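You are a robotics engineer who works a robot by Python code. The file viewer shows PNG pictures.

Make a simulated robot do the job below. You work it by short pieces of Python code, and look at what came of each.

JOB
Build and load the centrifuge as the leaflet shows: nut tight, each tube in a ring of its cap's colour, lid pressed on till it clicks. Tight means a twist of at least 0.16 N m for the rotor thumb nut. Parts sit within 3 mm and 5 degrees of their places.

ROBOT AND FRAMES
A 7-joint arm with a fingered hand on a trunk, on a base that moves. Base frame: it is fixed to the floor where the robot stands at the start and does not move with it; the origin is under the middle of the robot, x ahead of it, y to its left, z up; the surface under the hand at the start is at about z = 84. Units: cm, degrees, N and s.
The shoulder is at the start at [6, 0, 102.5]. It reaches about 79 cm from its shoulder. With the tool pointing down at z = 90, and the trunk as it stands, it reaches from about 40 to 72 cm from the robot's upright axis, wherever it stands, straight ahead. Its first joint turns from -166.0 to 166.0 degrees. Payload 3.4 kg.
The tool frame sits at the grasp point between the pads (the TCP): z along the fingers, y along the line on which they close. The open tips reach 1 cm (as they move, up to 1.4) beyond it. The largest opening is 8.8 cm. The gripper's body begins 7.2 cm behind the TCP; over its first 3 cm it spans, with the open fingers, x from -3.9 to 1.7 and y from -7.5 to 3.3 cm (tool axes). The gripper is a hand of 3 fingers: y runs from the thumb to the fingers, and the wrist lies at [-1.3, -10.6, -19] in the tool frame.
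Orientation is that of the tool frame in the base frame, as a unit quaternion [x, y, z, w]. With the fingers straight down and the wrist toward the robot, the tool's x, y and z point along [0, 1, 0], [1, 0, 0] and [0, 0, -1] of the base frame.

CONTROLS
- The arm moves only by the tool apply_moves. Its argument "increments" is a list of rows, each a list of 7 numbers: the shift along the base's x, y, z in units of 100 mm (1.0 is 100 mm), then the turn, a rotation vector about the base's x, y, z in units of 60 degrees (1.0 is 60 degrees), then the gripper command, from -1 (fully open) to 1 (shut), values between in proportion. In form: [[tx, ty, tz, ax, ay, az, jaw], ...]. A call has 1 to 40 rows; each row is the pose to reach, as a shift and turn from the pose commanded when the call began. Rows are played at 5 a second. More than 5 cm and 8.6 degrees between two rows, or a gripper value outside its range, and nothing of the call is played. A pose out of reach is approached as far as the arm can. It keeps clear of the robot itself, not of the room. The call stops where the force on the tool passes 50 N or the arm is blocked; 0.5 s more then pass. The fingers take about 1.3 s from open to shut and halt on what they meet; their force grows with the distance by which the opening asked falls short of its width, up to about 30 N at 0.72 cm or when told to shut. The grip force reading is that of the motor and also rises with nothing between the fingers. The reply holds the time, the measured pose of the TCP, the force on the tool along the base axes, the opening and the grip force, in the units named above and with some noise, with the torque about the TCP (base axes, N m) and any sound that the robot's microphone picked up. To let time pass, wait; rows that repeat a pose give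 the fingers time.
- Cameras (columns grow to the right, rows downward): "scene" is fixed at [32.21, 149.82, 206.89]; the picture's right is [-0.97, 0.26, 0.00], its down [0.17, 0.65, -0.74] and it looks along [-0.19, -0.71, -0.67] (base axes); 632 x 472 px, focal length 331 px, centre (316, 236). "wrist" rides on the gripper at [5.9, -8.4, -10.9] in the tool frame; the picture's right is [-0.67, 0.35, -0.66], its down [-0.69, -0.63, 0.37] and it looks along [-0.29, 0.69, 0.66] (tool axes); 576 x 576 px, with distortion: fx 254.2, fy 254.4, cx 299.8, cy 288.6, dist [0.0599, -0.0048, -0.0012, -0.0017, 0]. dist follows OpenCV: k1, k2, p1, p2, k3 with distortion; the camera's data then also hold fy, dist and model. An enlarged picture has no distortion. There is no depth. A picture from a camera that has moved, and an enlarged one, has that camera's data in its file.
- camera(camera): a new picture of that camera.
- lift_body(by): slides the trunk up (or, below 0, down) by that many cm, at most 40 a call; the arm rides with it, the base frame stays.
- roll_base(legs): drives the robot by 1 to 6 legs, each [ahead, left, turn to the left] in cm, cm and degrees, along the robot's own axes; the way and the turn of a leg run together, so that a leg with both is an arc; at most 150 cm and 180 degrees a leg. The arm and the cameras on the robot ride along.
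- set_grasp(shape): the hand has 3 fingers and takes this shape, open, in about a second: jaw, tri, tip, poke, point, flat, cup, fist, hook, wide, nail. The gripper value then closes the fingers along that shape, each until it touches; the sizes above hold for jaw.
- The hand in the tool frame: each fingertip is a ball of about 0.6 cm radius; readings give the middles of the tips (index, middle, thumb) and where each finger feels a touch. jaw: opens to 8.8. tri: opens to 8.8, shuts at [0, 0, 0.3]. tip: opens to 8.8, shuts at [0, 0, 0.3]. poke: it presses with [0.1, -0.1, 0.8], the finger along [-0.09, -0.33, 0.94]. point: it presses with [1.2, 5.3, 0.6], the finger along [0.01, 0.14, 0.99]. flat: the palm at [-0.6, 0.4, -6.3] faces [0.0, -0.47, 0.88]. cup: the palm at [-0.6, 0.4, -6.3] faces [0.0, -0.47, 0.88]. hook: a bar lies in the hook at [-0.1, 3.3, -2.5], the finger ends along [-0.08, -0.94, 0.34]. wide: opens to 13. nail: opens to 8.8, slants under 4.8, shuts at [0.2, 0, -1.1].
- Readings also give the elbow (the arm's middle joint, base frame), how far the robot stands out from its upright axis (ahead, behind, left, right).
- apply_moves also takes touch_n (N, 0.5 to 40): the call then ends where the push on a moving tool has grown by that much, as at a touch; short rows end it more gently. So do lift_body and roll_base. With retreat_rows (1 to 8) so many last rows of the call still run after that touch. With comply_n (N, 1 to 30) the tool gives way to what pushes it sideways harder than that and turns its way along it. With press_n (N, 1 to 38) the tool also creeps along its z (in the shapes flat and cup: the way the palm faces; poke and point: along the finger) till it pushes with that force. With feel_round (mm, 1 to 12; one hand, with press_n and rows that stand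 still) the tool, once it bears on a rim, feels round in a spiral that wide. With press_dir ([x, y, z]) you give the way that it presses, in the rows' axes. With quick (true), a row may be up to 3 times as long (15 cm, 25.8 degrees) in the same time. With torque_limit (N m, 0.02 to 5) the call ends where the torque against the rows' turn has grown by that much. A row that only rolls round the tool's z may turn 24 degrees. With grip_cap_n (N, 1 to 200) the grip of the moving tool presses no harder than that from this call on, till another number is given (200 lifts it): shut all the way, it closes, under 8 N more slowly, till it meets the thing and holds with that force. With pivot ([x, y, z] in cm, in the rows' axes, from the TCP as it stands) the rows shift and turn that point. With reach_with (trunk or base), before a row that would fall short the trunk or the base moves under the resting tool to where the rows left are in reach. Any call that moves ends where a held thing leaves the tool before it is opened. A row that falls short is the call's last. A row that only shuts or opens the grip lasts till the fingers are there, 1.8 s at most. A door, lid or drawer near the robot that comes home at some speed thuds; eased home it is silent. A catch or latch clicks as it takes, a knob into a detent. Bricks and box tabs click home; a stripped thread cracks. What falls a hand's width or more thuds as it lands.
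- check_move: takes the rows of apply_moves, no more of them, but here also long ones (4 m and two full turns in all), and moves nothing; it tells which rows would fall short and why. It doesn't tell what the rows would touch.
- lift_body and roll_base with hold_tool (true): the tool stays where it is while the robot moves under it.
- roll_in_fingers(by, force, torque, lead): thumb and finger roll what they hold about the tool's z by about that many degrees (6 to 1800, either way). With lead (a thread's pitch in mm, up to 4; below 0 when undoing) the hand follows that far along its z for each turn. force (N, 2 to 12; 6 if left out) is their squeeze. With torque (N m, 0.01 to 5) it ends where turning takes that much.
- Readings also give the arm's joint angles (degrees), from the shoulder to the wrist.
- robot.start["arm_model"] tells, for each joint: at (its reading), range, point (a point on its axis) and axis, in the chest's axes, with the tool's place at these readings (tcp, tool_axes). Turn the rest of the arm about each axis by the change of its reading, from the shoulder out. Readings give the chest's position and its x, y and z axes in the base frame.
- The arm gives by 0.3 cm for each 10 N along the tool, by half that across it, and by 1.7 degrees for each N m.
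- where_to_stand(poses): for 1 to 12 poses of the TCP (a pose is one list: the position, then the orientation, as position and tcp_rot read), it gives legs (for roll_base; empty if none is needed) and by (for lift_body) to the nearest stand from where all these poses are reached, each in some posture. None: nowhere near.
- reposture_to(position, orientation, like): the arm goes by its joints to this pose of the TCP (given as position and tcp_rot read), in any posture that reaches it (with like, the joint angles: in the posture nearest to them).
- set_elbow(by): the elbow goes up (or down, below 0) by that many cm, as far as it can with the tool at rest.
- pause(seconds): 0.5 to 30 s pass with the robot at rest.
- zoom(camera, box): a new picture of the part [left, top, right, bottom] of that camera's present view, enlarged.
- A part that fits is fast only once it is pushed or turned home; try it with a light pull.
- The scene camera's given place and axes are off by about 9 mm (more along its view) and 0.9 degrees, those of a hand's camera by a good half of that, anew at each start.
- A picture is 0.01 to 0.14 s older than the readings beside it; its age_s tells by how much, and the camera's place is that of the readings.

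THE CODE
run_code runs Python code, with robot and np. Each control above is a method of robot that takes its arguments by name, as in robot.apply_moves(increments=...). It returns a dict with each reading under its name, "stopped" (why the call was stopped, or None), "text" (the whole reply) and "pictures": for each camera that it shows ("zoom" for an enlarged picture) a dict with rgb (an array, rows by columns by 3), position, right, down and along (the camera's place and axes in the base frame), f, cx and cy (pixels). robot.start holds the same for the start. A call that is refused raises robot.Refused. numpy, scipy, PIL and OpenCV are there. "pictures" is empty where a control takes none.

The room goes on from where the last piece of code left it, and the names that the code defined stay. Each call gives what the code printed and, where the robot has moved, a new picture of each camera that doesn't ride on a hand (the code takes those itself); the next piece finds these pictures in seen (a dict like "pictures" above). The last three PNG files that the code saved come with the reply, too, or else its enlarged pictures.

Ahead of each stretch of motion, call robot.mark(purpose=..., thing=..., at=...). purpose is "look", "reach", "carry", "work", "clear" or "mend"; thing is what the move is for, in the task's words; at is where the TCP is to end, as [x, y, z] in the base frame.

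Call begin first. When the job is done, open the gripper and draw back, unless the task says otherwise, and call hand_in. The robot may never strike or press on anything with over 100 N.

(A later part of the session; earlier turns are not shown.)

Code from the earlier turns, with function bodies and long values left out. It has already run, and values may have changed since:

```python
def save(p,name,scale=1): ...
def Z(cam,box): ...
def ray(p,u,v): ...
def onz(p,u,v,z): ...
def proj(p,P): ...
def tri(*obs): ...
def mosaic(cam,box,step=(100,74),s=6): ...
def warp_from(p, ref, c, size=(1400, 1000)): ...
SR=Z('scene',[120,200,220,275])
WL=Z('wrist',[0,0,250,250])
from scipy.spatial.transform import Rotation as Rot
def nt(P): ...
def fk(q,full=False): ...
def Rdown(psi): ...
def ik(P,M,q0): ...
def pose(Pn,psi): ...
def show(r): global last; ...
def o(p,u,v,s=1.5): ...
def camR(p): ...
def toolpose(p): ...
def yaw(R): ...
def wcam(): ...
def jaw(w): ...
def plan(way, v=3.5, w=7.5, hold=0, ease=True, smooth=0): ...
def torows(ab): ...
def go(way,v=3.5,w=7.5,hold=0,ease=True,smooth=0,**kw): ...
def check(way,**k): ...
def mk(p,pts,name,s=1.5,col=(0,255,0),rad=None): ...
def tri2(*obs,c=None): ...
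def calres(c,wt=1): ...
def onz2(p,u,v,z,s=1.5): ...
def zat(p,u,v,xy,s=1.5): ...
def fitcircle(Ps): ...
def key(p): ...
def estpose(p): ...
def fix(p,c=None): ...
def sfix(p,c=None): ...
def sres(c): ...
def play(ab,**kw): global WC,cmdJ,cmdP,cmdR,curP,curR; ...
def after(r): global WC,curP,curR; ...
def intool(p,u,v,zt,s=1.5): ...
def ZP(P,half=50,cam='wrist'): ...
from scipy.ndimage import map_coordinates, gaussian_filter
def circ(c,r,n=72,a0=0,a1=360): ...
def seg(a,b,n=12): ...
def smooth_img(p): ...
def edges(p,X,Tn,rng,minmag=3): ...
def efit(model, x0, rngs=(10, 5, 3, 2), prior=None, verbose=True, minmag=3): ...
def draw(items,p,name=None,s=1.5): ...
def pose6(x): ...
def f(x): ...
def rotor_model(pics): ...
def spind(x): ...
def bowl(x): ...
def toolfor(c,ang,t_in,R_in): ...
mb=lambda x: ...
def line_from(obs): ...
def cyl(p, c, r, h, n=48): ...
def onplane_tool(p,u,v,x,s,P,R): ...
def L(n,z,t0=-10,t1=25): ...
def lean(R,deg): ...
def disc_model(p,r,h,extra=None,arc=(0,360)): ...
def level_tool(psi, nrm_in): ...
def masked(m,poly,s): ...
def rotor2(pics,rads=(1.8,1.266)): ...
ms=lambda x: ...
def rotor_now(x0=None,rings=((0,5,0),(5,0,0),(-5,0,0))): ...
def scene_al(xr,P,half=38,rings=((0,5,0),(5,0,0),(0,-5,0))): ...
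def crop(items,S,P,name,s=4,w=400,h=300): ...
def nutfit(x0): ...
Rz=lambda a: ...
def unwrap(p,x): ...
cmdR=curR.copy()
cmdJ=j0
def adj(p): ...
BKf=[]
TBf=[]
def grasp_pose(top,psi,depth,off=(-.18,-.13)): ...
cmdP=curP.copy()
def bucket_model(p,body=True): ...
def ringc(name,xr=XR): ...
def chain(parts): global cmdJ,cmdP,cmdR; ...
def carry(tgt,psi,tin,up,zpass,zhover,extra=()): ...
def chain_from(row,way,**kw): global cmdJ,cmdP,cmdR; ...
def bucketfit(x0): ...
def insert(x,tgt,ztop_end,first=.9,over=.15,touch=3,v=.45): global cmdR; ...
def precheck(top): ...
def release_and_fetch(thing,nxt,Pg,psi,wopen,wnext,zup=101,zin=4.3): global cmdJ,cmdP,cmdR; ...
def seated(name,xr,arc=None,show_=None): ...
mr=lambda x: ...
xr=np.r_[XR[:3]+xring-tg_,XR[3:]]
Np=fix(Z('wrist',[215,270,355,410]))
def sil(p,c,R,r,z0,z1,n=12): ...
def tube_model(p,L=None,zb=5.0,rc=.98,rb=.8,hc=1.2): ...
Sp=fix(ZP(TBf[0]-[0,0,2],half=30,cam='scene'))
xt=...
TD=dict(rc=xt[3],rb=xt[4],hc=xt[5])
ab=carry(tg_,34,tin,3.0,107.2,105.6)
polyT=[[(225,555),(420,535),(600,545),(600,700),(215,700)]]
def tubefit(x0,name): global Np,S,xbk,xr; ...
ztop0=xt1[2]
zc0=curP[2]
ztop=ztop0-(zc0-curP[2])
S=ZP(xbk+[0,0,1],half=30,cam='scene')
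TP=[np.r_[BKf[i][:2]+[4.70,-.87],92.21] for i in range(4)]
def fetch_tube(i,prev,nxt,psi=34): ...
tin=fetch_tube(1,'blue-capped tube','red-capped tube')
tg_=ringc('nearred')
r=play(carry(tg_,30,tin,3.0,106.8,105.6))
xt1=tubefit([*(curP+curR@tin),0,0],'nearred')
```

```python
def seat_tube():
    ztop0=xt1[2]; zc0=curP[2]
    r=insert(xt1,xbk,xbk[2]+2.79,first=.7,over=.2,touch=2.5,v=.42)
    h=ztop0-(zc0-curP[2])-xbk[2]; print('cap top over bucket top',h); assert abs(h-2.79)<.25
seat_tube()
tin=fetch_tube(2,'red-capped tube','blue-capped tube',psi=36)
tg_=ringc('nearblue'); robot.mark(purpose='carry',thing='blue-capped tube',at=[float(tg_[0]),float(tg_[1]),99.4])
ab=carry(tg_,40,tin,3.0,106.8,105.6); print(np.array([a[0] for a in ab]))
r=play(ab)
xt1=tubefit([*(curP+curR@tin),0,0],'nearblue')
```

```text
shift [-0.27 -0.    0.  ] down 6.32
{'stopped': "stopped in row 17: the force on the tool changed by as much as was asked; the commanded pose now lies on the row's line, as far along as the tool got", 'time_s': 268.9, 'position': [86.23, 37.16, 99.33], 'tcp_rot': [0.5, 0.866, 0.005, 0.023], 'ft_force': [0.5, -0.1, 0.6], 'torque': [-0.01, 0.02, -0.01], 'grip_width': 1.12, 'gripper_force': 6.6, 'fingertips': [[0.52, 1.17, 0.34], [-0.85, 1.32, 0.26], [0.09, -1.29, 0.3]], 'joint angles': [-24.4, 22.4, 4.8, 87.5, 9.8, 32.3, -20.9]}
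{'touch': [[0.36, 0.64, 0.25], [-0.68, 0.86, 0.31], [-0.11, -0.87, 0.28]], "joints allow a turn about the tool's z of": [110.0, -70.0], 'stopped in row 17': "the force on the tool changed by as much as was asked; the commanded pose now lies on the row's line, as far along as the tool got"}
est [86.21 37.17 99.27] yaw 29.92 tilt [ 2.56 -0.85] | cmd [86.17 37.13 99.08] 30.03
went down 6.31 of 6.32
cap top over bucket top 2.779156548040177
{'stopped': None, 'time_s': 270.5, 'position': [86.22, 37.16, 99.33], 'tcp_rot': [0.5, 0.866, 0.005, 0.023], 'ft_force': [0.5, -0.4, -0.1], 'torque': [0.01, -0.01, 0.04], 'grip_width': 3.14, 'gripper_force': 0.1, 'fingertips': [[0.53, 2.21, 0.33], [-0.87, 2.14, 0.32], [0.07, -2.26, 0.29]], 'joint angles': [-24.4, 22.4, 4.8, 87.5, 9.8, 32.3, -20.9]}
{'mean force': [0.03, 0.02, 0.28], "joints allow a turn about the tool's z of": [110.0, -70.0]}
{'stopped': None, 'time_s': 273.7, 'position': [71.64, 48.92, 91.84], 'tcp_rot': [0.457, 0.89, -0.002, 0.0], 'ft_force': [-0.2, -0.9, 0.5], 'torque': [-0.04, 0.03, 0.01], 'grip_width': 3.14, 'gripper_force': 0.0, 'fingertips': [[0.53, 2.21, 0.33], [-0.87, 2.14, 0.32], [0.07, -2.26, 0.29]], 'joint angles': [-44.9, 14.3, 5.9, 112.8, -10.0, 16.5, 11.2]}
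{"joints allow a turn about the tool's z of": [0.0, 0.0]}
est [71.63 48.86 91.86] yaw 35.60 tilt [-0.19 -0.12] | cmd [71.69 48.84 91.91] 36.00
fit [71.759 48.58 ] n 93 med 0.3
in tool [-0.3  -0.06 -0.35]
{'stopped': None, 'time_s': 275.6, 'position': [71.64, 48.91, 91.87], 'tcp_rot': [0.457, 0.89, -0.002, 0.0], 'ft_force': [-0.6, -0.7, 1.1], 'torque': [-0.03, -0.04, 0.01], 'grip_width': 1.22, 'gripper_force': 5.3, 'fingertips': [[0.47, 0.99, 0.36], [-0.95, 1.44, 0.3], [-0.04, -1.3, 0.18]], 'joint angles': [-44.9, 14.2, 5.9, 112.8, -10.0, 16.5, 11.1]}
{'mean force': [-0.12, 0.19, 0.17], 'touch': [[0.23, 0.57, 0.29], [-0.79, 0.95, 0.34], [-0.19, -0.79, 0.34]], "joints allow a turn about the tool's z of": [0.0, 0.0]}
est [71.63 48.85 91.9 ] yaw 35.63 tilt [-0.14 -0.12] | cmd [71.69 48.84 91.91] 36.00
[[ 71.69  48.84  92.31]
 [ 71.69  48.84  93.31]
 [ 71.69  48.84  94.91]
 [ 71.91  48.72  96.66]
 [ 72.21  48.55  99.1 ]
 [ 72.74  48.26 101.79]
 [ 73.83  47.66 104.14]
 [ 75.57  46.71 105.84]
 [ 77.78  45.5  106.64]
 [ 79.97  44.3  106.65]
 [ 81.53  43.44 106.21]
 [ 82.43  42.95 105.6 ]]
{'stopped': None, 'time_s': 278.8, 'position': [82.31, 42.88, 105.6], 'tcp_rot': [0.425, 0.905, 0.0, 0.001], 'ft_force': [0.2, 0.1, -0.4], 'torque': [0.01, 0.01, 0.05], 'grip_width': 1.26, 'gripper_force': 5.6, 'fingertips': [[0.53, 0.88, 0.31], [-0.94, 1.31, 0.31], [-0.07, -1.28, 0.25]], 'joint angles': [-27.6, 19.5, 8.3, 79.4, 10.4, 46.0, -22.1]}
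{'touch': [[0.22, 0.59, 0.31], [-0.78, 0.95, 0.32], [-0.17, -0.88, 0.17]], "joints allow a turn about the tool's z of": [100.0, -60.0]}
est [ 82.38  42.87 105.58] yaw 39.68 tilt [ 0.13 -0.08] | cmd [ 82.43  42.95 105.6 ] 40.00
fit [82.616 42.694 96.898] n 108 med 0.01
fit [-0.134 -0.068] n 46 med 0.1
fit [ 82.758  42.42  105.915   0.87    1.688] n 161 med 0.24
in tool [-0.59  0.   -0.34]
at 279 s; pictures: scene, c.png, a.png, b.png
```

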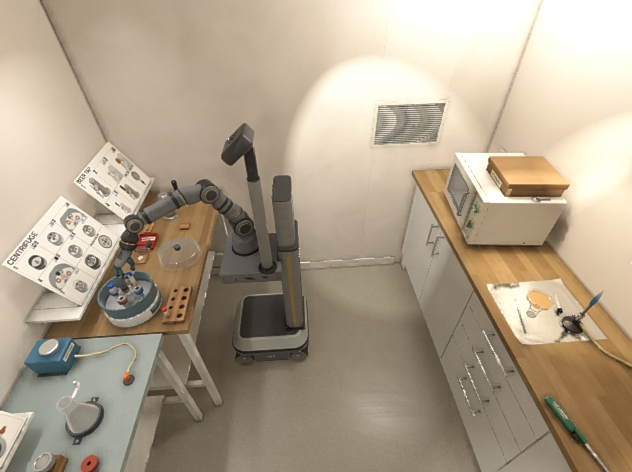

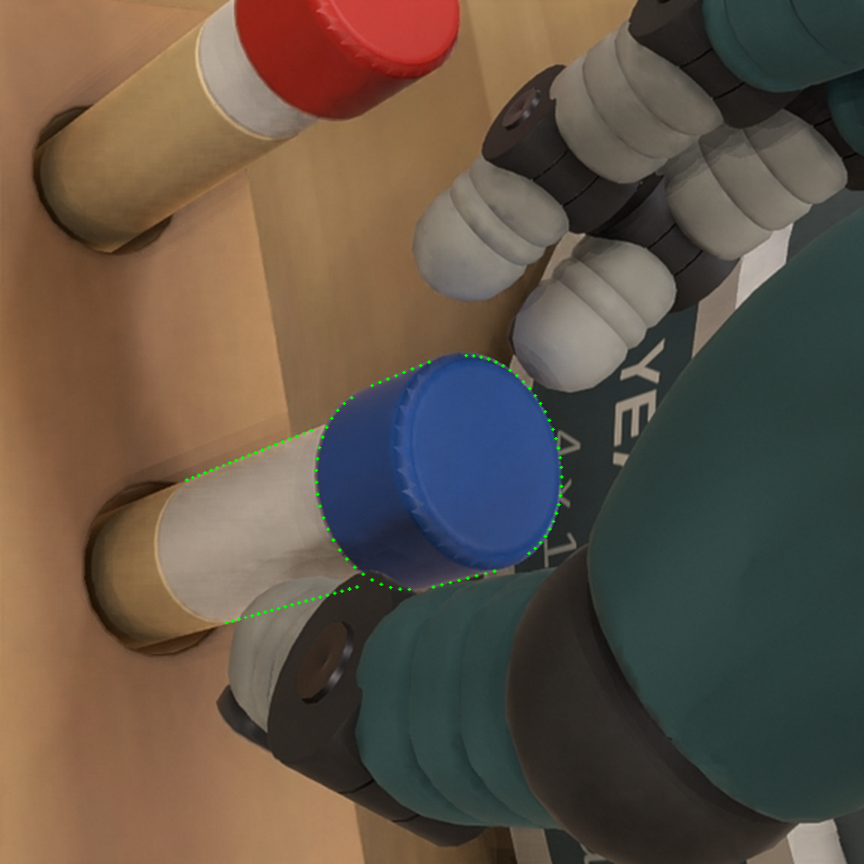

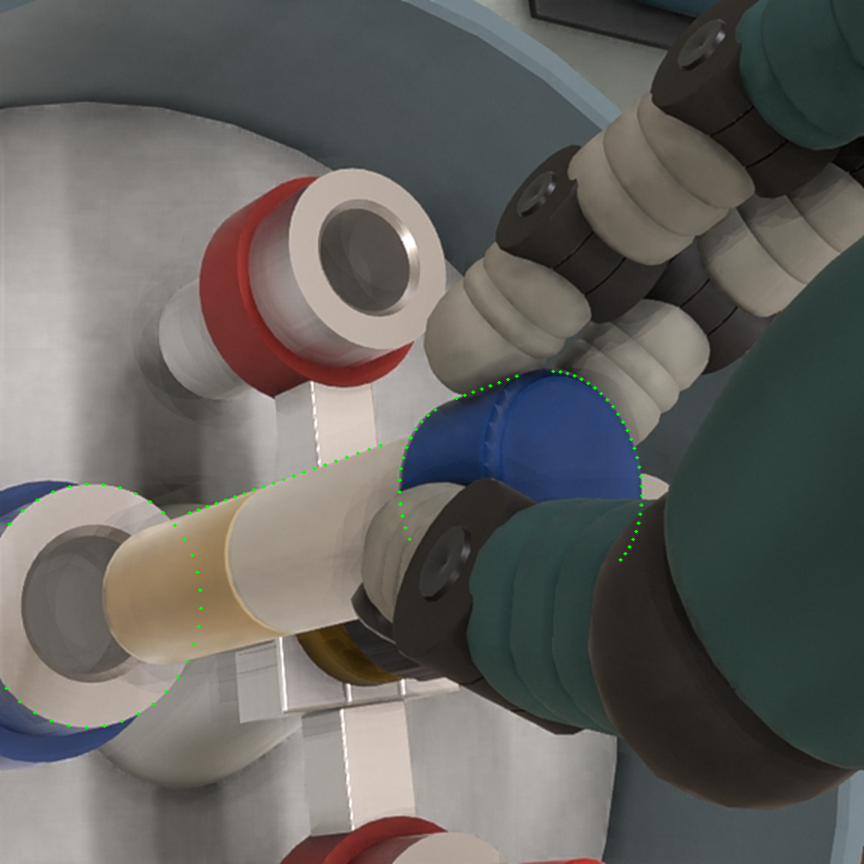

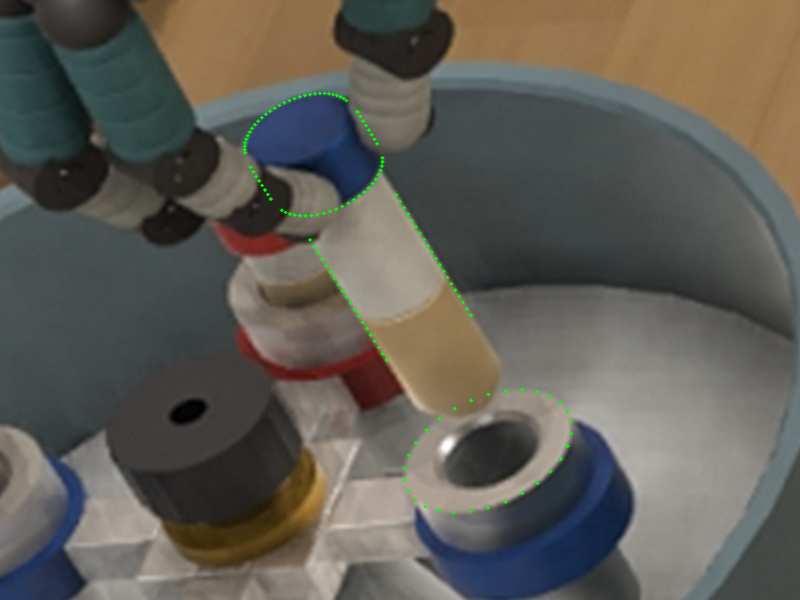

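```python
seat_tube()
def fetch_tube(i,prev,nxt,psi=34,wopen=3.2):
    Pg=grasp_pose(TP[i],psi,.58,off=(-.08,-.1))
    r=release_and_fetch(prev,nxt,Pg,psi,wopen,3.3,zup=102.6,zin=3.5)
    Np=fix(Z('wrist',[215,270,355,410])); m=tube_model(Np,**TD)
    d=efit(lambda d:m(np.r_[d,92.21,0,0]),TP[i][:2],rngs=(14,8,4,2)); t=curR.T@(np.r_[d,92.21]-curP); print('in tool',t); draw(m(np.r_[d,92.21,0,0]),Np,'c.png')
    assert r['stopped'] is None and np.abs(t-[-.1,-.1,-.28]).max()<.35
    r=go([(None,None,1.0)],hold=2,grip_cap_n=8)
    assert r['grip_width']>.8
    return np.array([-.25,-.03,t[2]])
tin=fetch_tube(3,'blue-capped tube','red-capped tube',psi=38,wopen=3.4)
tg_=ringc('farred'); robot.mark(purpose='carry',thing='red-capped tube',at=[float(tg_[0]),float(tg_[1]),99.4])
ab=carry(tg_,36,tin,3.0,106.8,105.6)
r=play(ab)
xt1=tubefit([*(curP+curR@tin),0,0],'farred')
```

```text
shift [-0.13  0.27  0.  ] down 6.24
{'stopped': "stopped in row 16: the force on the tool changed by as much as was asked; the commanded pose now lies on the row's line, as far along as the tool got", 'time_s': 283.0, 'position': [82.21, 43.19, 99.34], 'tcp_rot': [0.425, 0.905, 0.002, 0.015], 'ft_force': [-0.4, 0.3, 0.3], 'torque': [0.02, -0.01, 0.01], 'grip_width': 1.16, 'gripper_force': 6.5, 'fingertips': [[0.59, 0.82, 0.24], [-0.94, 1.31, 0.31], [0.02, -1.21, 0.21]], 'joint angles': [-27.7, 20.7, 9.1, 89.6, 10.5, 33.4, -24.0]}
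{'touch': [[0.23, 0.63, 0.27], [-0.8, 0.97, 0.27], [-0.19, -0.87, 0.2]], "joints allow a turn about the tool's z of": [110.0, -70.0], 'stopped in row 16': "the force on the tool changed by as much as was asked; the commanded pose now lies on the row's line, as far along as the tool got"}
est [82.25 43.26 99.35] yaw 39.72 tilt [ 1.7  -0.57] | cmd [82.29 43.22 99.16] 40.01
went down 6.23 of 6.24
cap top over bucket top 2.790047805120139
{'stopped': None, 'time_s': 284.6, 'position': [82.41, 43.17, 99.22], 'tcp_rot': [0.425, 0.905, 0.002, 0.015], 'ft_force': [0.6, 0.2, -0.2], 'torque': [-0.01, 0.02, -0.02], 'grip_width': 3.26, 'gripper_force': 0.1, 'fingertips': [[0.43, 2.15, 0.36], [-1.0, 2.25, 0.24], [-0.05, -2.27, 0.18]], 'joint angles': [-27.6, 20.9, 9.1, 89.5, 10.6, 33.4, -24.1]}
{'mean force': [-0.12, -0.13, 0.33], "joints allow a turn about the tool's z of": [110.0, -70.0]}
{'stopped': None, 'time_s': 287.3, 'position': [72.72, 53.27, 91.83], 'tcp_rot': [0.442, 0.897, 0.001, -0.001], 'ft_force': [-0.3, 1.0, -0.3], 'torque': [-0.04, -0.02, -0.02], 'grip_width': 3.27, 'gripper_force': 0.0, 'fingertips': [[0.43, 2.15, 0.36], [-1.0, 2.17, 0.37], [-0.05, -2.27, 0.18]], 'joint angles': [-50.3, 21.2, 4.0, 103.3, -11.1, 18.9, 13.3]}
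{"joints allow a turn about the tool's z of": [120.0, -110.0]}
est [72.65 53.24 91.8 ] yaw 37.55 tilt [-0.06  0.17] | cmd [72.63 53.32 91.91] 38.00
fit [72.589 53.14 ] n 110 med 0.27
in tool [-0.04 -0.11 -0.41]
{'stopped': None, 'time_s': 289.2, 'position': [72.72, 53.28, 91.86], 'tcp_rot': [0.442, 0.897, 0.001, -0.001], 'ft_force': [-0.9, 0.1, 1.2], 'torque': [0.0, 0.02, -0.01], 'grip_width': 1.01, 'gripper_force': 6.0, 'fingertips': [[0.6, 1.01, 0.39], [-0.99, 1.01, 0.39], [0.0, -1.48, 0.3]], 'joint angles': [-50.3, 21.1, 4.0, 103.3, -11.1, 18.8, 13.3]}
{'mean force': [0.2, -0.16, 0.26], 'touch': [[0.41, 0.59, 0.41], [-0.74, 0.57, 0.39], [-0.08, -1.11, 0.35]], "joints allow a turn about the tool's z of": [120.0, -110.0]}
est [72.66 53.26 91.85] yaw 37.56 tilt [-0.02  0.22] | cmd [72.63 53.32 91.91] 38.00
{'stopped': None, 'time_s': 292.5, 'position': [88.32, 46.74, 105.47], 'tcp_rot': [0.456, 0.89, -0.002, 0.0], 'ft_force': [0.0, 0.7, 0.5], 'torque': [0.0, 0.07, 0.03], 'grip_width': 0.92, 'gripper_force': 8.3, 'fingertips': [[0.49, 0.99, 0.48], [-1.07, 0.99, 0.29], [0.0, -1.48, 0.3]], 'joint angles': [-32.4, 38.5, 7.8, 51.0, 1.9, 54.4, -11.5]}
{'touch': [[0.39, 0.61, 0.32], [-0.71, 0.6, 0.32], [0.0, -1.11, 0.33]], "joints allow a turn about the tool's z of": [60.0, -30.0]}
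est [ 88.32  46.76 105.5 ] yaw 35.72 tilt [-0.04 -0.24] | cmd [ 88.34  46.87 105.6 ] 36.00
fit [88.258 46.669 96.823] n 104 med 0.02
fit [-0.178 -0.109] n 50 med 0.1
fit [ 88.236  46.556 105.851  -1.76   -0.837] n 177 med 0.24
in tool [-0.12 -0.19 -0.35]
at 292 s; pictures: scene, c.png, a.png, b.png
```

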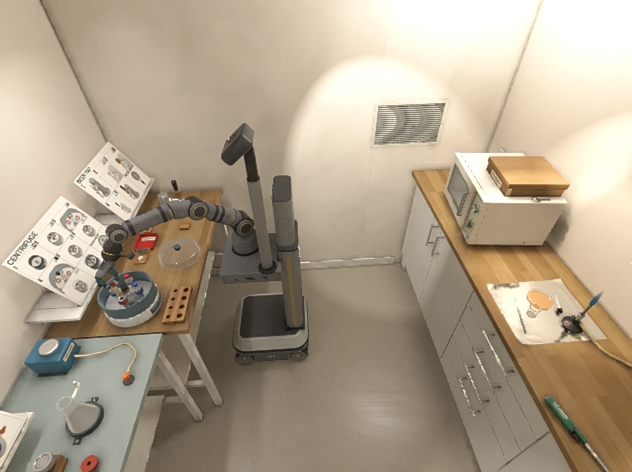

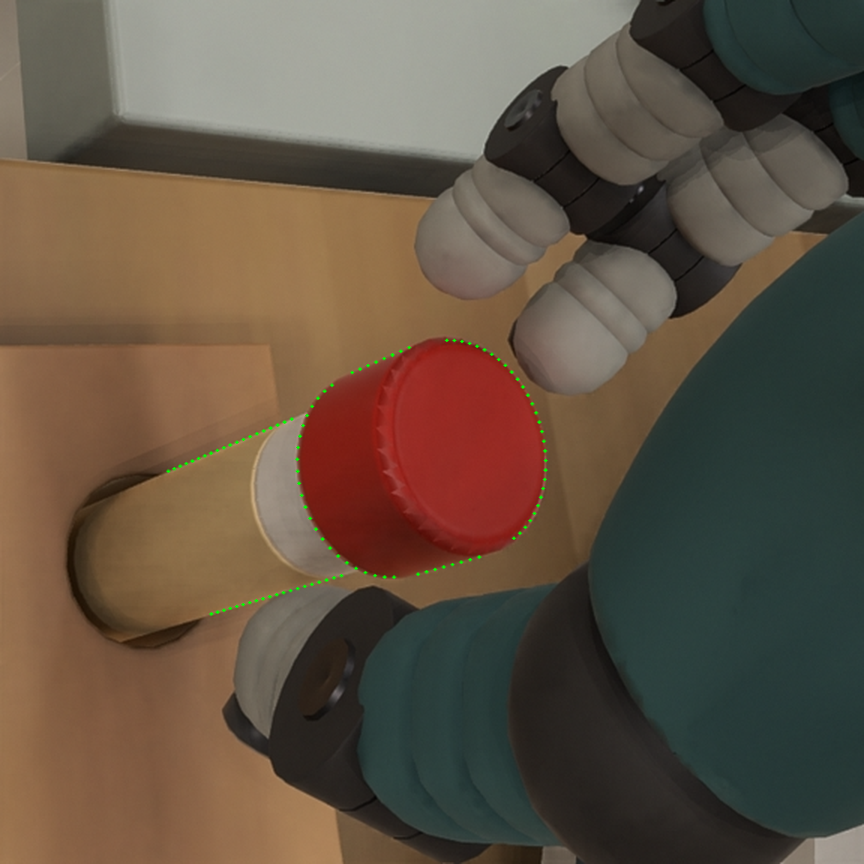

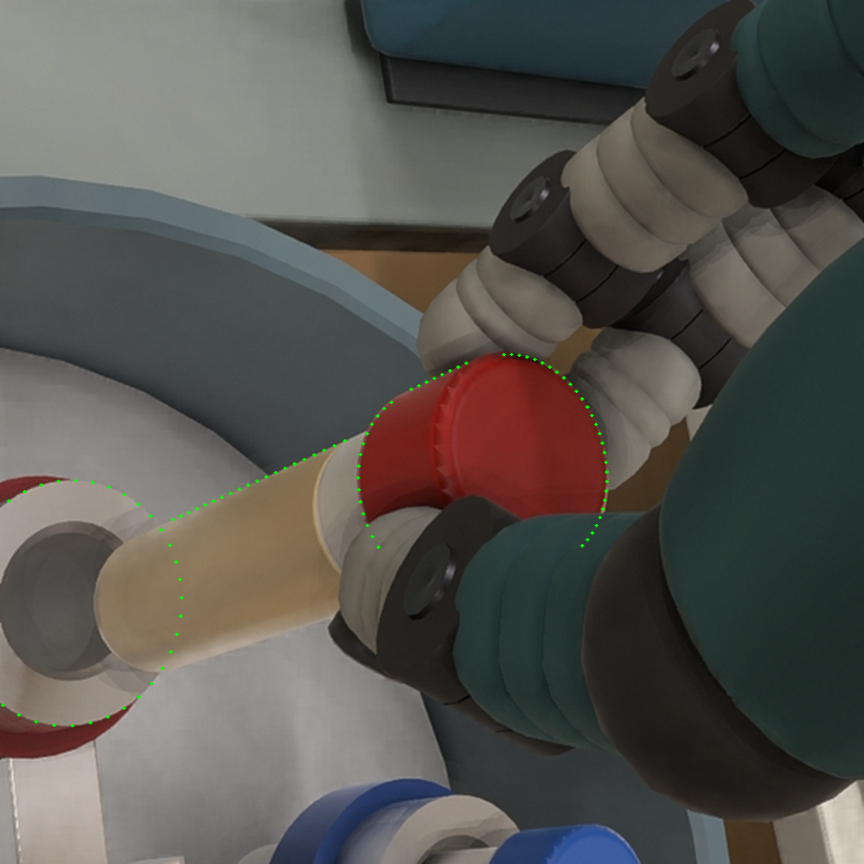

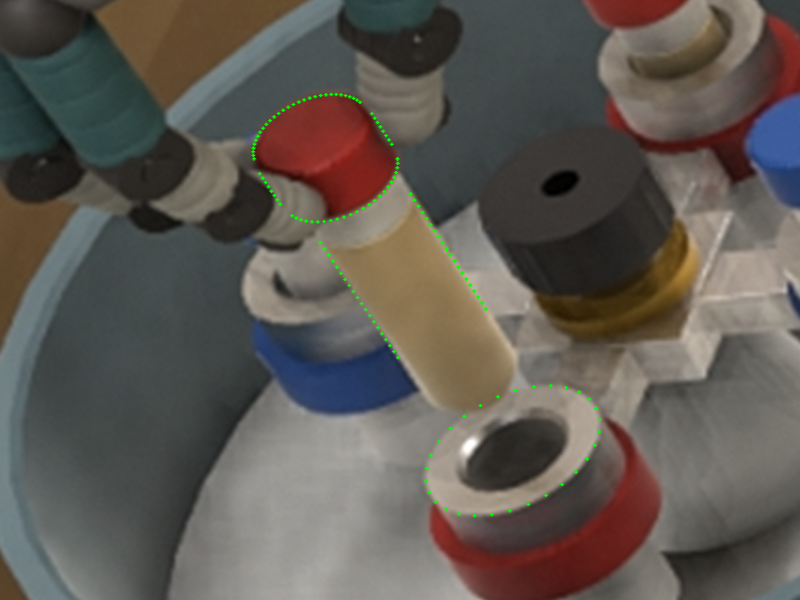

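```python
seat_tube()
SL=fix(ZP([69,14,88],half=34,cam='scene')); SL['position']=SL['position']+.07*SL['right']+.07*SL['down']
WLf=fix(WL)
X,e=tri((WLf,276.5/1.5,511.5/1.5),(fix(SR),716.5/2,581.5/2)); print(X,e)
def knob_model(p):
    def m(x):
        c=np.array(x[:3]); cs,a=sil(p,c,np.eye(3),x[3],.3,x[4]-.2,8)
        cs+=[circ([0,0,-.1],x[3]-.05,30,a+100,a+260),circ([0,0,-x[4]],x[3],24,a-75,a+75)]
        return [(p,X+c,Tn) for X,Tn in cs]
    return m
xk=efit(lambda x:knob_model(SL)(x)+knob_model(WLf)(x),[*X,1.6,2.0],rngs=(6,4,2))
items=knob_model(SL)(xk)+[circ([xk[0],xk[1],84.1],11.3,90)[0],circ([xk[0],xk[1],xk[2]-xk[4]],10.8,60)[0]]
draw(items,SL,'a.png',2.2); draw(knob_model(WLf)(xk)+items[-2:],WLf,'b.png')
save(SL,'c.png',2.2)
```

```text
shift [0.02 0.12 0.  ] down 6.23
{'stopped': "stopped in row 16: the force on the tool changed by as much as was asked; the commanded pose now lies on the row's line, as far along as the tool got", 'time_s': 296.6, 'position': [88.37, 46.96, 99.25], 'tcp_rot': [0.456, 0.89, 0.008, -0.014], 'ft_force': [-0.7, 0.5, 1.8], 'torque': [-0.01, -0.04, 0.01], 'grip_width': 0.86, 'gripper_force': 8.2, 'fingertips': [[0.49, 0.99, 0.48], [-1.0, 1.05, 0.42], [0.0, -1.48, 0.3]], 'joint angles': [-30.3, 38.8, 9.5, 62.3, 4.2, 43.2, -13.5]}
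{'touch': [[0.46, 0.58, 0.45], [-0.84, 0.57, 0.47], [-0.11, -1.08, 0.36]], "joints allow a turn about the tool's z of": [70.0, -40.0], 'stopped in row 16': "the force on the tool changed by as much as was asked; the commanded pose now lies on the row's line, as far along as the tool got"}
est [88.39 46.97 99.3 ] yaw 35.73 tilt [-1.01  1.61] | cmd [88.36 46.99 99.17] 35.99
went down 6.2 of 6.23
cap top over bucket top 2.8285272119263
[68.99 13.81 91.27] [0.04, 0.04]
fit [69.024 13.796 91.335  1.576  1.927] n 140 med 0.24
at 297 s; pictures: scene, a.png, b.png, c.png
```

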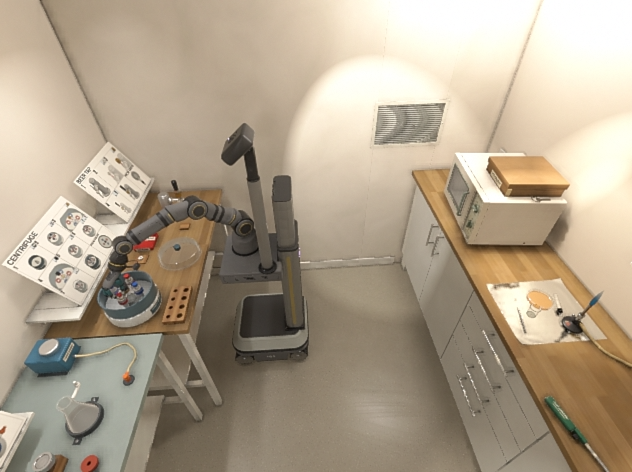

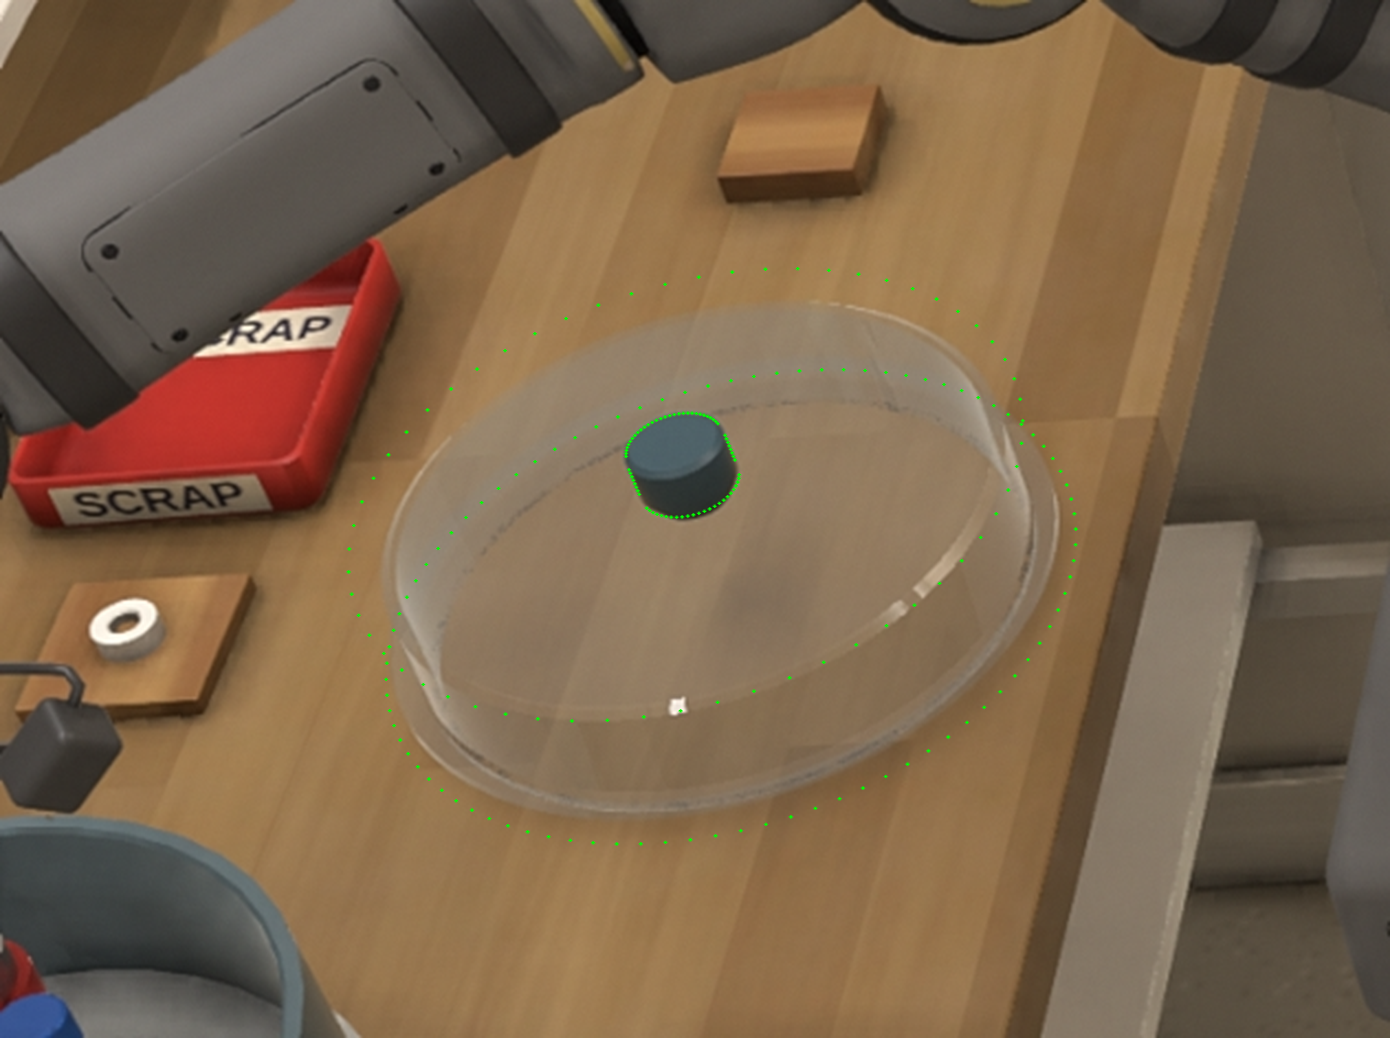

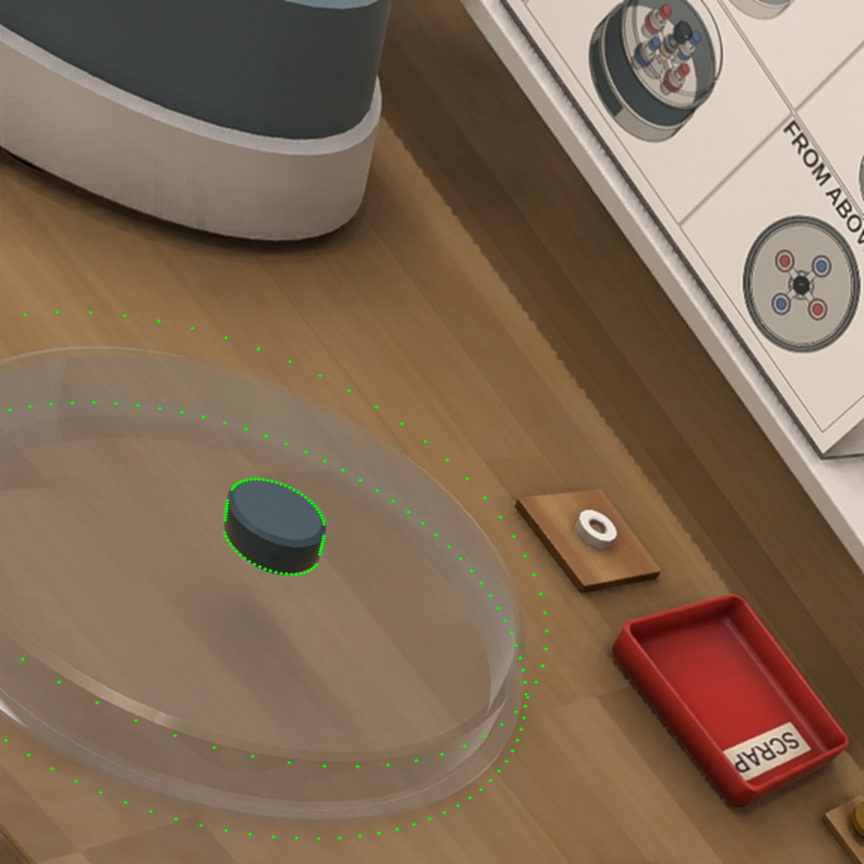

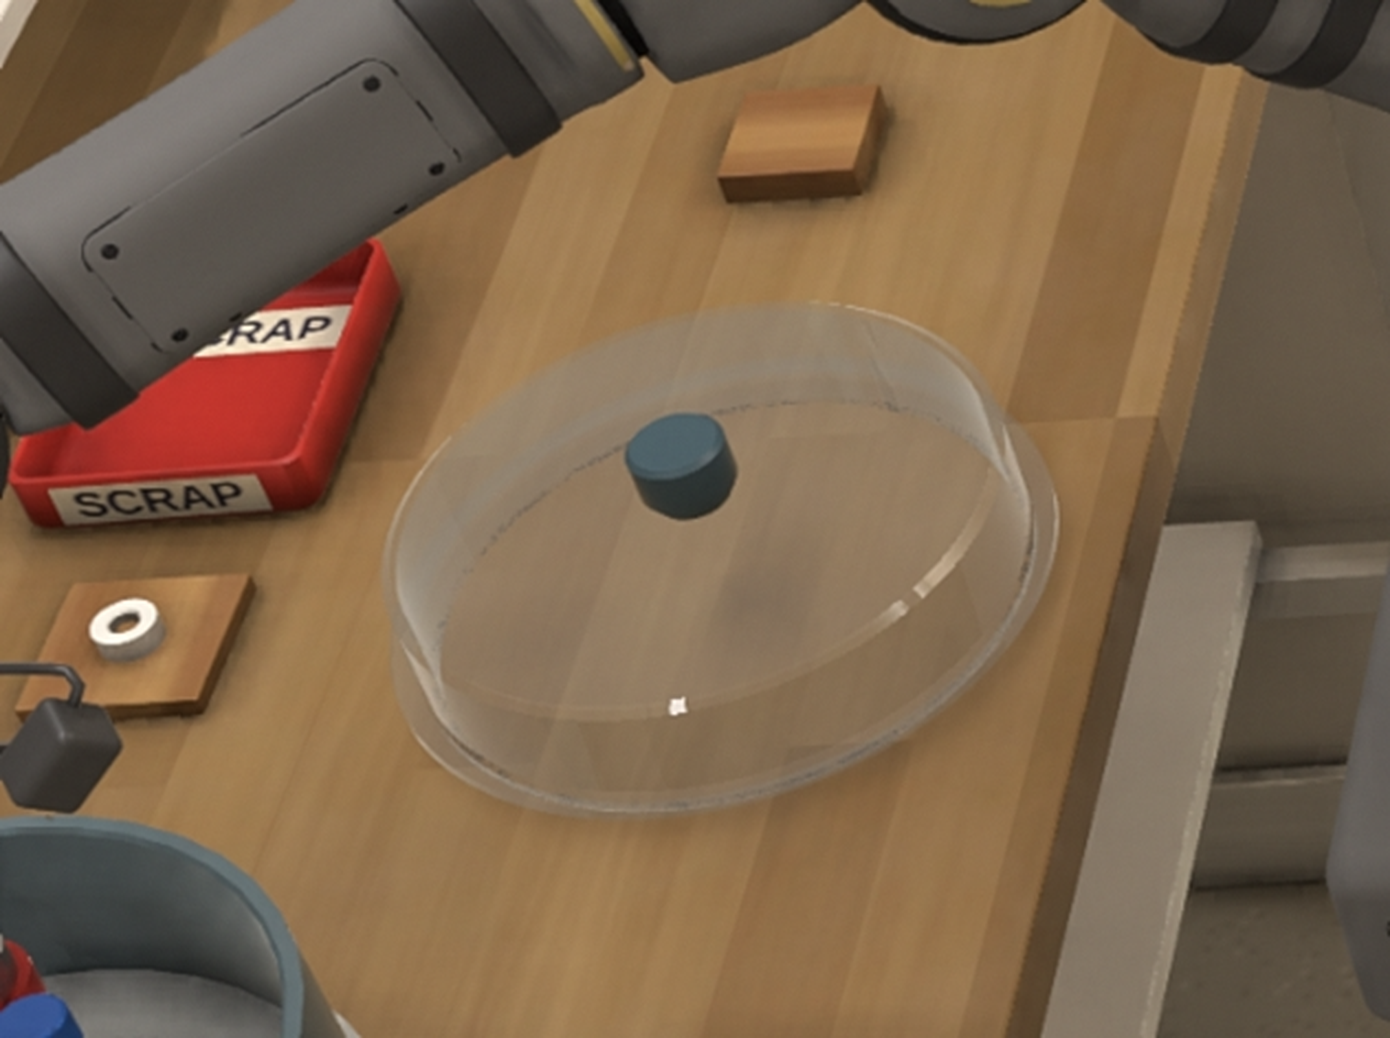

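```python
KN=xk[:3].copy()
j0=cmdJ; cmdJ=jaw(4.5)
for psi in (10,25,-9):
    Pg=grasp_pose(KN,psi,.95,off=(-.15,-.1))
    way=[(cmdP+[0,0,3],None,None),(cmdP+[-4,-8,4],None,None),(Pg+[2,4,10],psi,None),(Pg+[0,0,5],psi,None),(Pg,psi,None)]
    print(psi); check(way,smooth=1)
    C=np.array(last['chest axes']).T
    q,e=ik(C.T@(Pg-last['chest position']),C.T@Rdown(psi),np.array([-10,-5,0,138,10,10,-10.])); print(q,e)
cmdJ=j0
```

```text
10
every row is in reach
fingertips at the last pose, as now bent (base frame): [[69.9, 14.6, 90.2], [70.3, 13.1, 90.2], [67.6, 13.7, 90.3]]
[-15.5   -7.19 -21.7  140.47  48.56  19.24 -71.55] 0.00440510994258464
25
every row is in reach
fingertips at the last pose, as now bent (base frame): [[69.7, 14.8, 90.2], [70.4, 13.5, 90.2], [67.7, 13.3, 90.3]]
[-76.97 -27.37 -81.33 136.17  -2.39  21.01 -45.03] 0.0036827296509976412
-9
every row is in reach
fingertips at the last pose, as now bent (base frame): [[70.1, 14.3, 90.2], [70.0, 12.8, 90.2], [67.7, 14.1, 90.3]]
[ -3.16  -9.51  -2.33 143.27   6.63   9.3   -8.54] 0.00035416228346838645
at 297 s; pictures: scene
```

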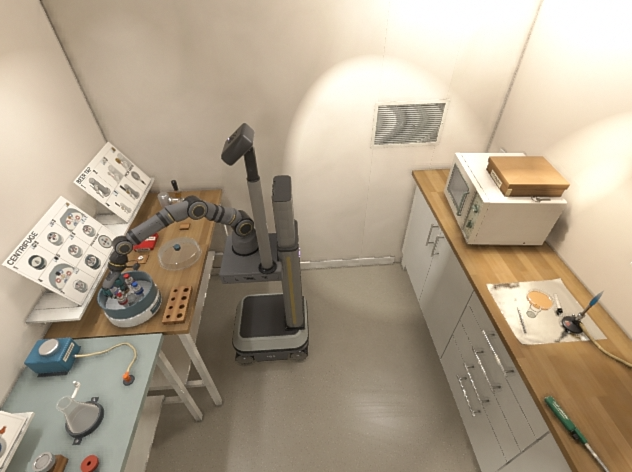

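```python
psi=0; Pg=grasp_pose(KN,psi,.95,off=(-.15,-.1))
robot.mark(purpose='clear',thing='red-capped tube',at=[float(x) for x in cmdP+[0,0,3]])
r=go([(None,None,jaw(3.2))])
robot.mark(purpose='reach',thing='lid',at=[float(x) for x in Pg])
P0=cmdP.copy(); ab=[(P0+[0,0,.7],cmdR,cmdJ),(P0+[0,0,2.1],cmdR,cmdJ)]
ab+=chain_from(ab[-1],[(P0+[0,0,3.2],None,None),(P0+[-3,-5,4],31,None),(Pg+[2.5,5,10],4,jaw(4.7)),(Pg+[0,0,4],psi,None)],v=3.4,smooth=1)
r=play(ab)
W30=WC; save(W30,'w.png',1.5)
Kp=fix(ZP(KN-[0,0,1],half=55)); xk2=efit(lambda x:knob_model(SL)(x)+knob_model(Kp)(x),xk,rngs=(12,6,4,2)); draw(knob_model(Kp)(xk2),Kp,'a.png')
S=fix(ZP([87.5,41.8,96],half=30,cam='scene')); save(S,'b.png',2)
```

```text
{'stopped': None, 'time_s': 297.9, 'position': [88.38, 46.97, 99.2], 'tcp_rot': [0.455, 0.89, 0.008, -0.014], 'ft_force': [0.3, -1.1, -0.7], 'torque': [0.0, 0.02, -0.02], 'grip_width': 3.17, 'gripper_force': 0.1, 'fingertips': [[0.57, 2.21, 0.24], [-1.05, 2.2, 0.28], [0.07, -2.39, 0.28]], 'joint angles': [-30.3, 38.8, 9.5, 62.3, 4.2, 43.1, -13.6]}
{'mean force': [-0.06, 0.15, 0.53], "joints allow a turn about the tool's z of": [70.0, -40.0]}
est [88.41 46.98 99.26] yaw 35.78 tilt [-0.99  1.61] | cmd [88.39 46.97 99.3 ] 35.99
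{'stopped': None, 'time_s': 302.4, 'position': [69.03, 13.92, 94.52], 'tcp_rot': [0.708, 0.706, 0.0, 0.0], 'ft_force': [-1.0, -0.2, -0.8], 'torque': [0.01, 0.02, -0.01], 'grip_width': 4.62, 'gripper_force': 0.1, 'fingertips': [[0.5, 2.99, 0.23], [-0.93, 2.89, 0.28], [0.03, -2.99, 0.24]], 'joint angles': [-14.7, -14.9, -16.4, 139.3, 13.7, 19.4, -25.8]}
{"joints allow a turn about the tool's z of": [0.0, -200.0]}
est [69.11 13.92 94.55] yaw -0.21 tilt [0.12 0.01] | cmd [69.12 13.95 94.66] 0.00
fit [68.989 13.807 91.25   1.602  1.778] n 134 med 0.4
at 302 s; pictures: scene, w.png, a.png, b.png
```

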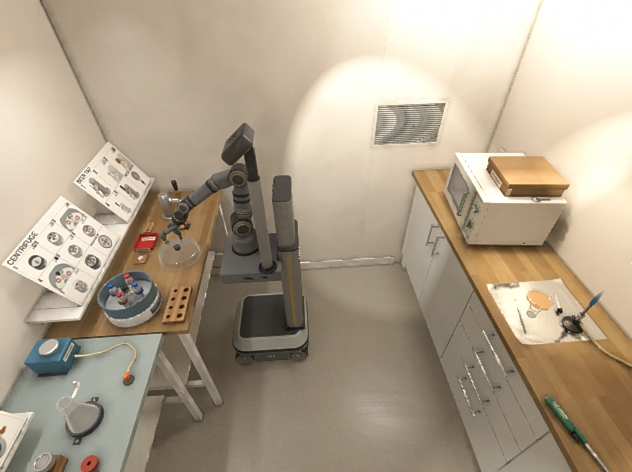

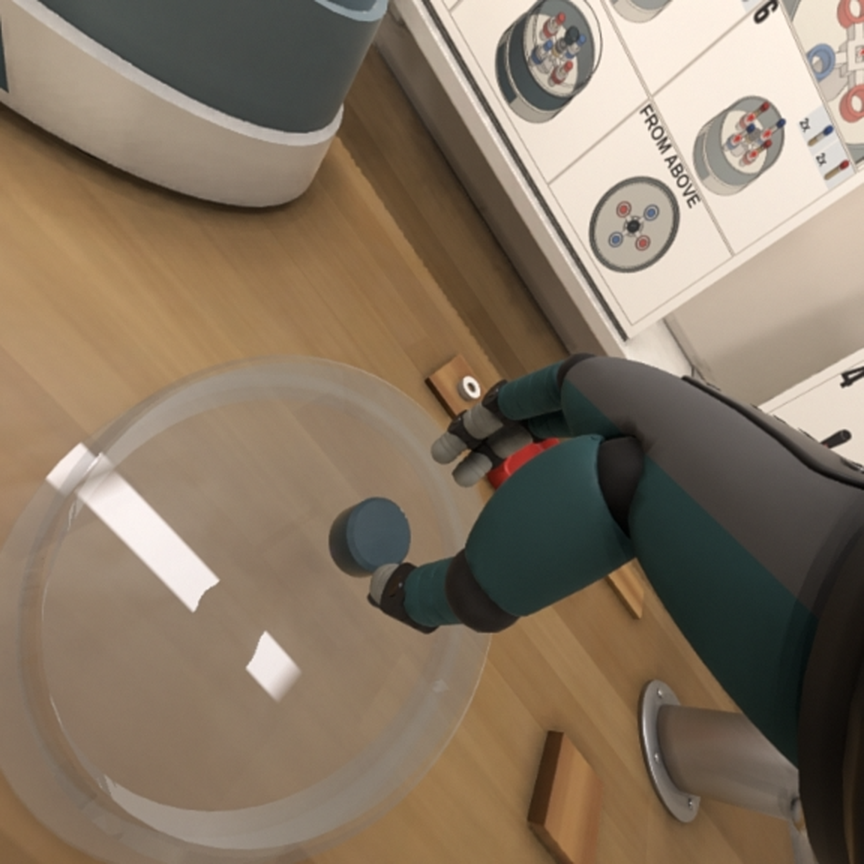

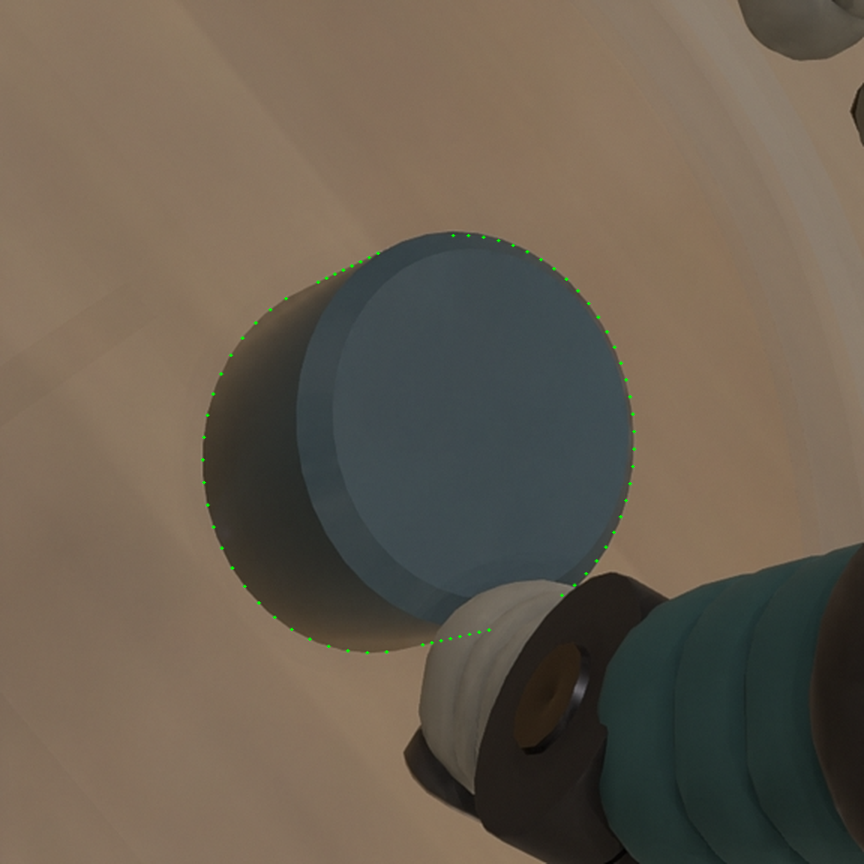

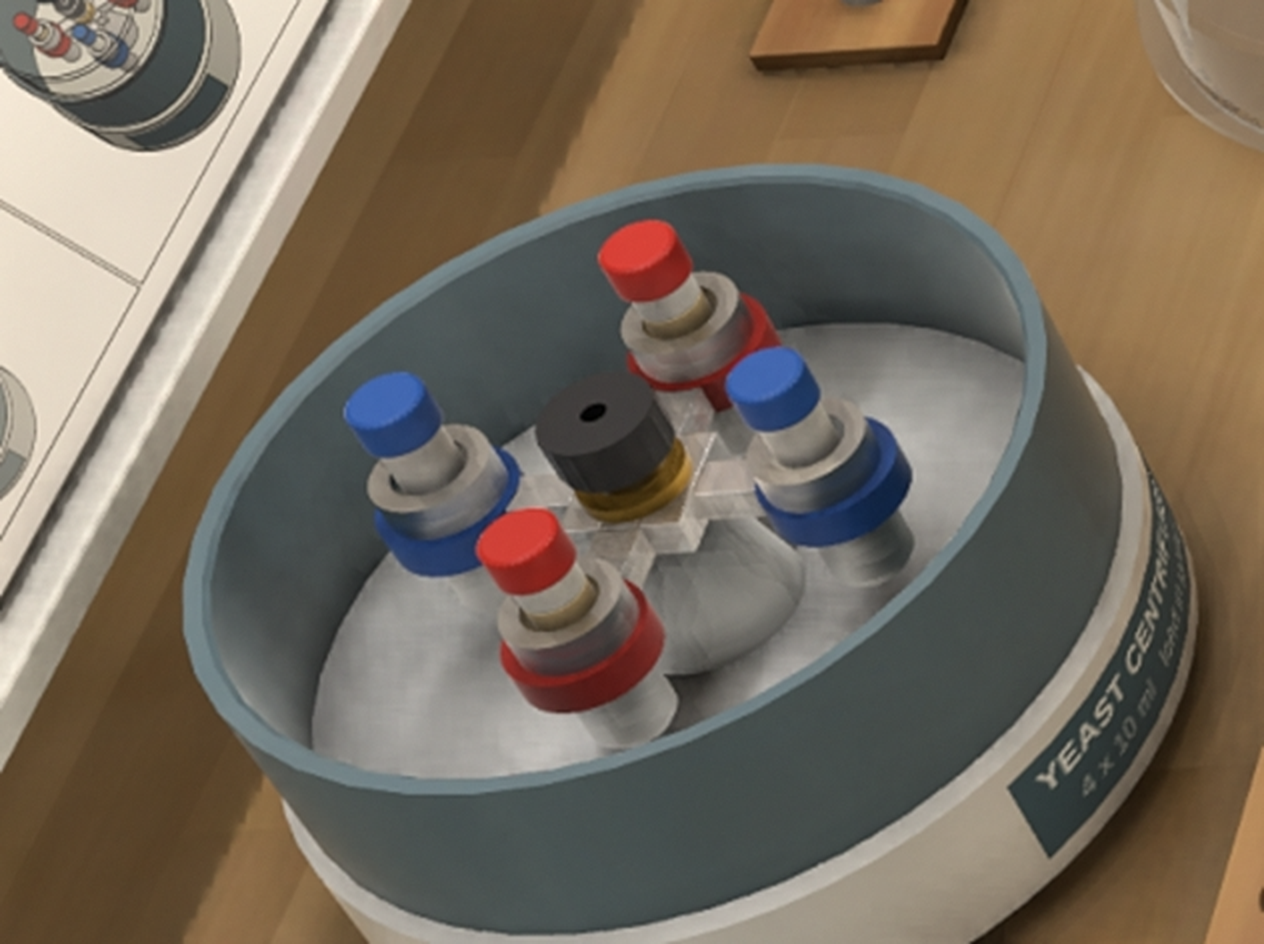

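```python
def knob2(p,d,full=True):
    def m(x):
        R=Rot.from_euler('xy',x[3:5],degrees=True).as_matrix(); c=np.array(x[:3]); cs,a=sil(p,c,R,d[0],.35,d[3]-.1,8)
        cs+=[circ([0,0,-d[2]],d[0],60),circ([0,0,0],d[1],48),circ([0,0,-d[3]],d[0],24,a-75,a+75)]
        return [(p,X@R.T+c,Tn@R.T) for X,Tn in cs]
    return m
xk3=efit(lambda x:knob2(Kp,[1.6,*x[3:6]])([*x[:3],0,0])+knob_model(SL)(np.r_[x[:3],1.6,1.9]),[*xk2[:3],1.4,.2,1.8],rngs=(8,4,2),minmag=1)
KD=[1.6,*xk3[3:6]]; KN=xk3[:3]
LW=fix(Z('wrist',[0,220,356,576]))
def enh(p):
    q=dict(p); q.pop('_g',None); g=np.asarray(p['rgb'],float); q['rgb']=np.clip((g-gaussian_filter(g,(12,12,0)))*5+128,0,255).astype('uint8'); return q
LWe=enh(LW); SLe=enh(SL)
cs=[circ([KN[0],KN[1],z],r_,90)[0] for r_,z in [(10.2,84.1),(10.75,84.9),(10.15,88.7)]]
draw(cs,LWe,'a.png',2.2); draw(cs,SLe,'b.png',2.2); draw(knob2(Kp,KD)([*KN,0,0]),Kp,'c.png')
```

```text
fit [68.987 13.81  91.318  1.42   0.246  1.845] n 204 med 0.24
at 302 s; pictures: a.png, b.png, c.png
```

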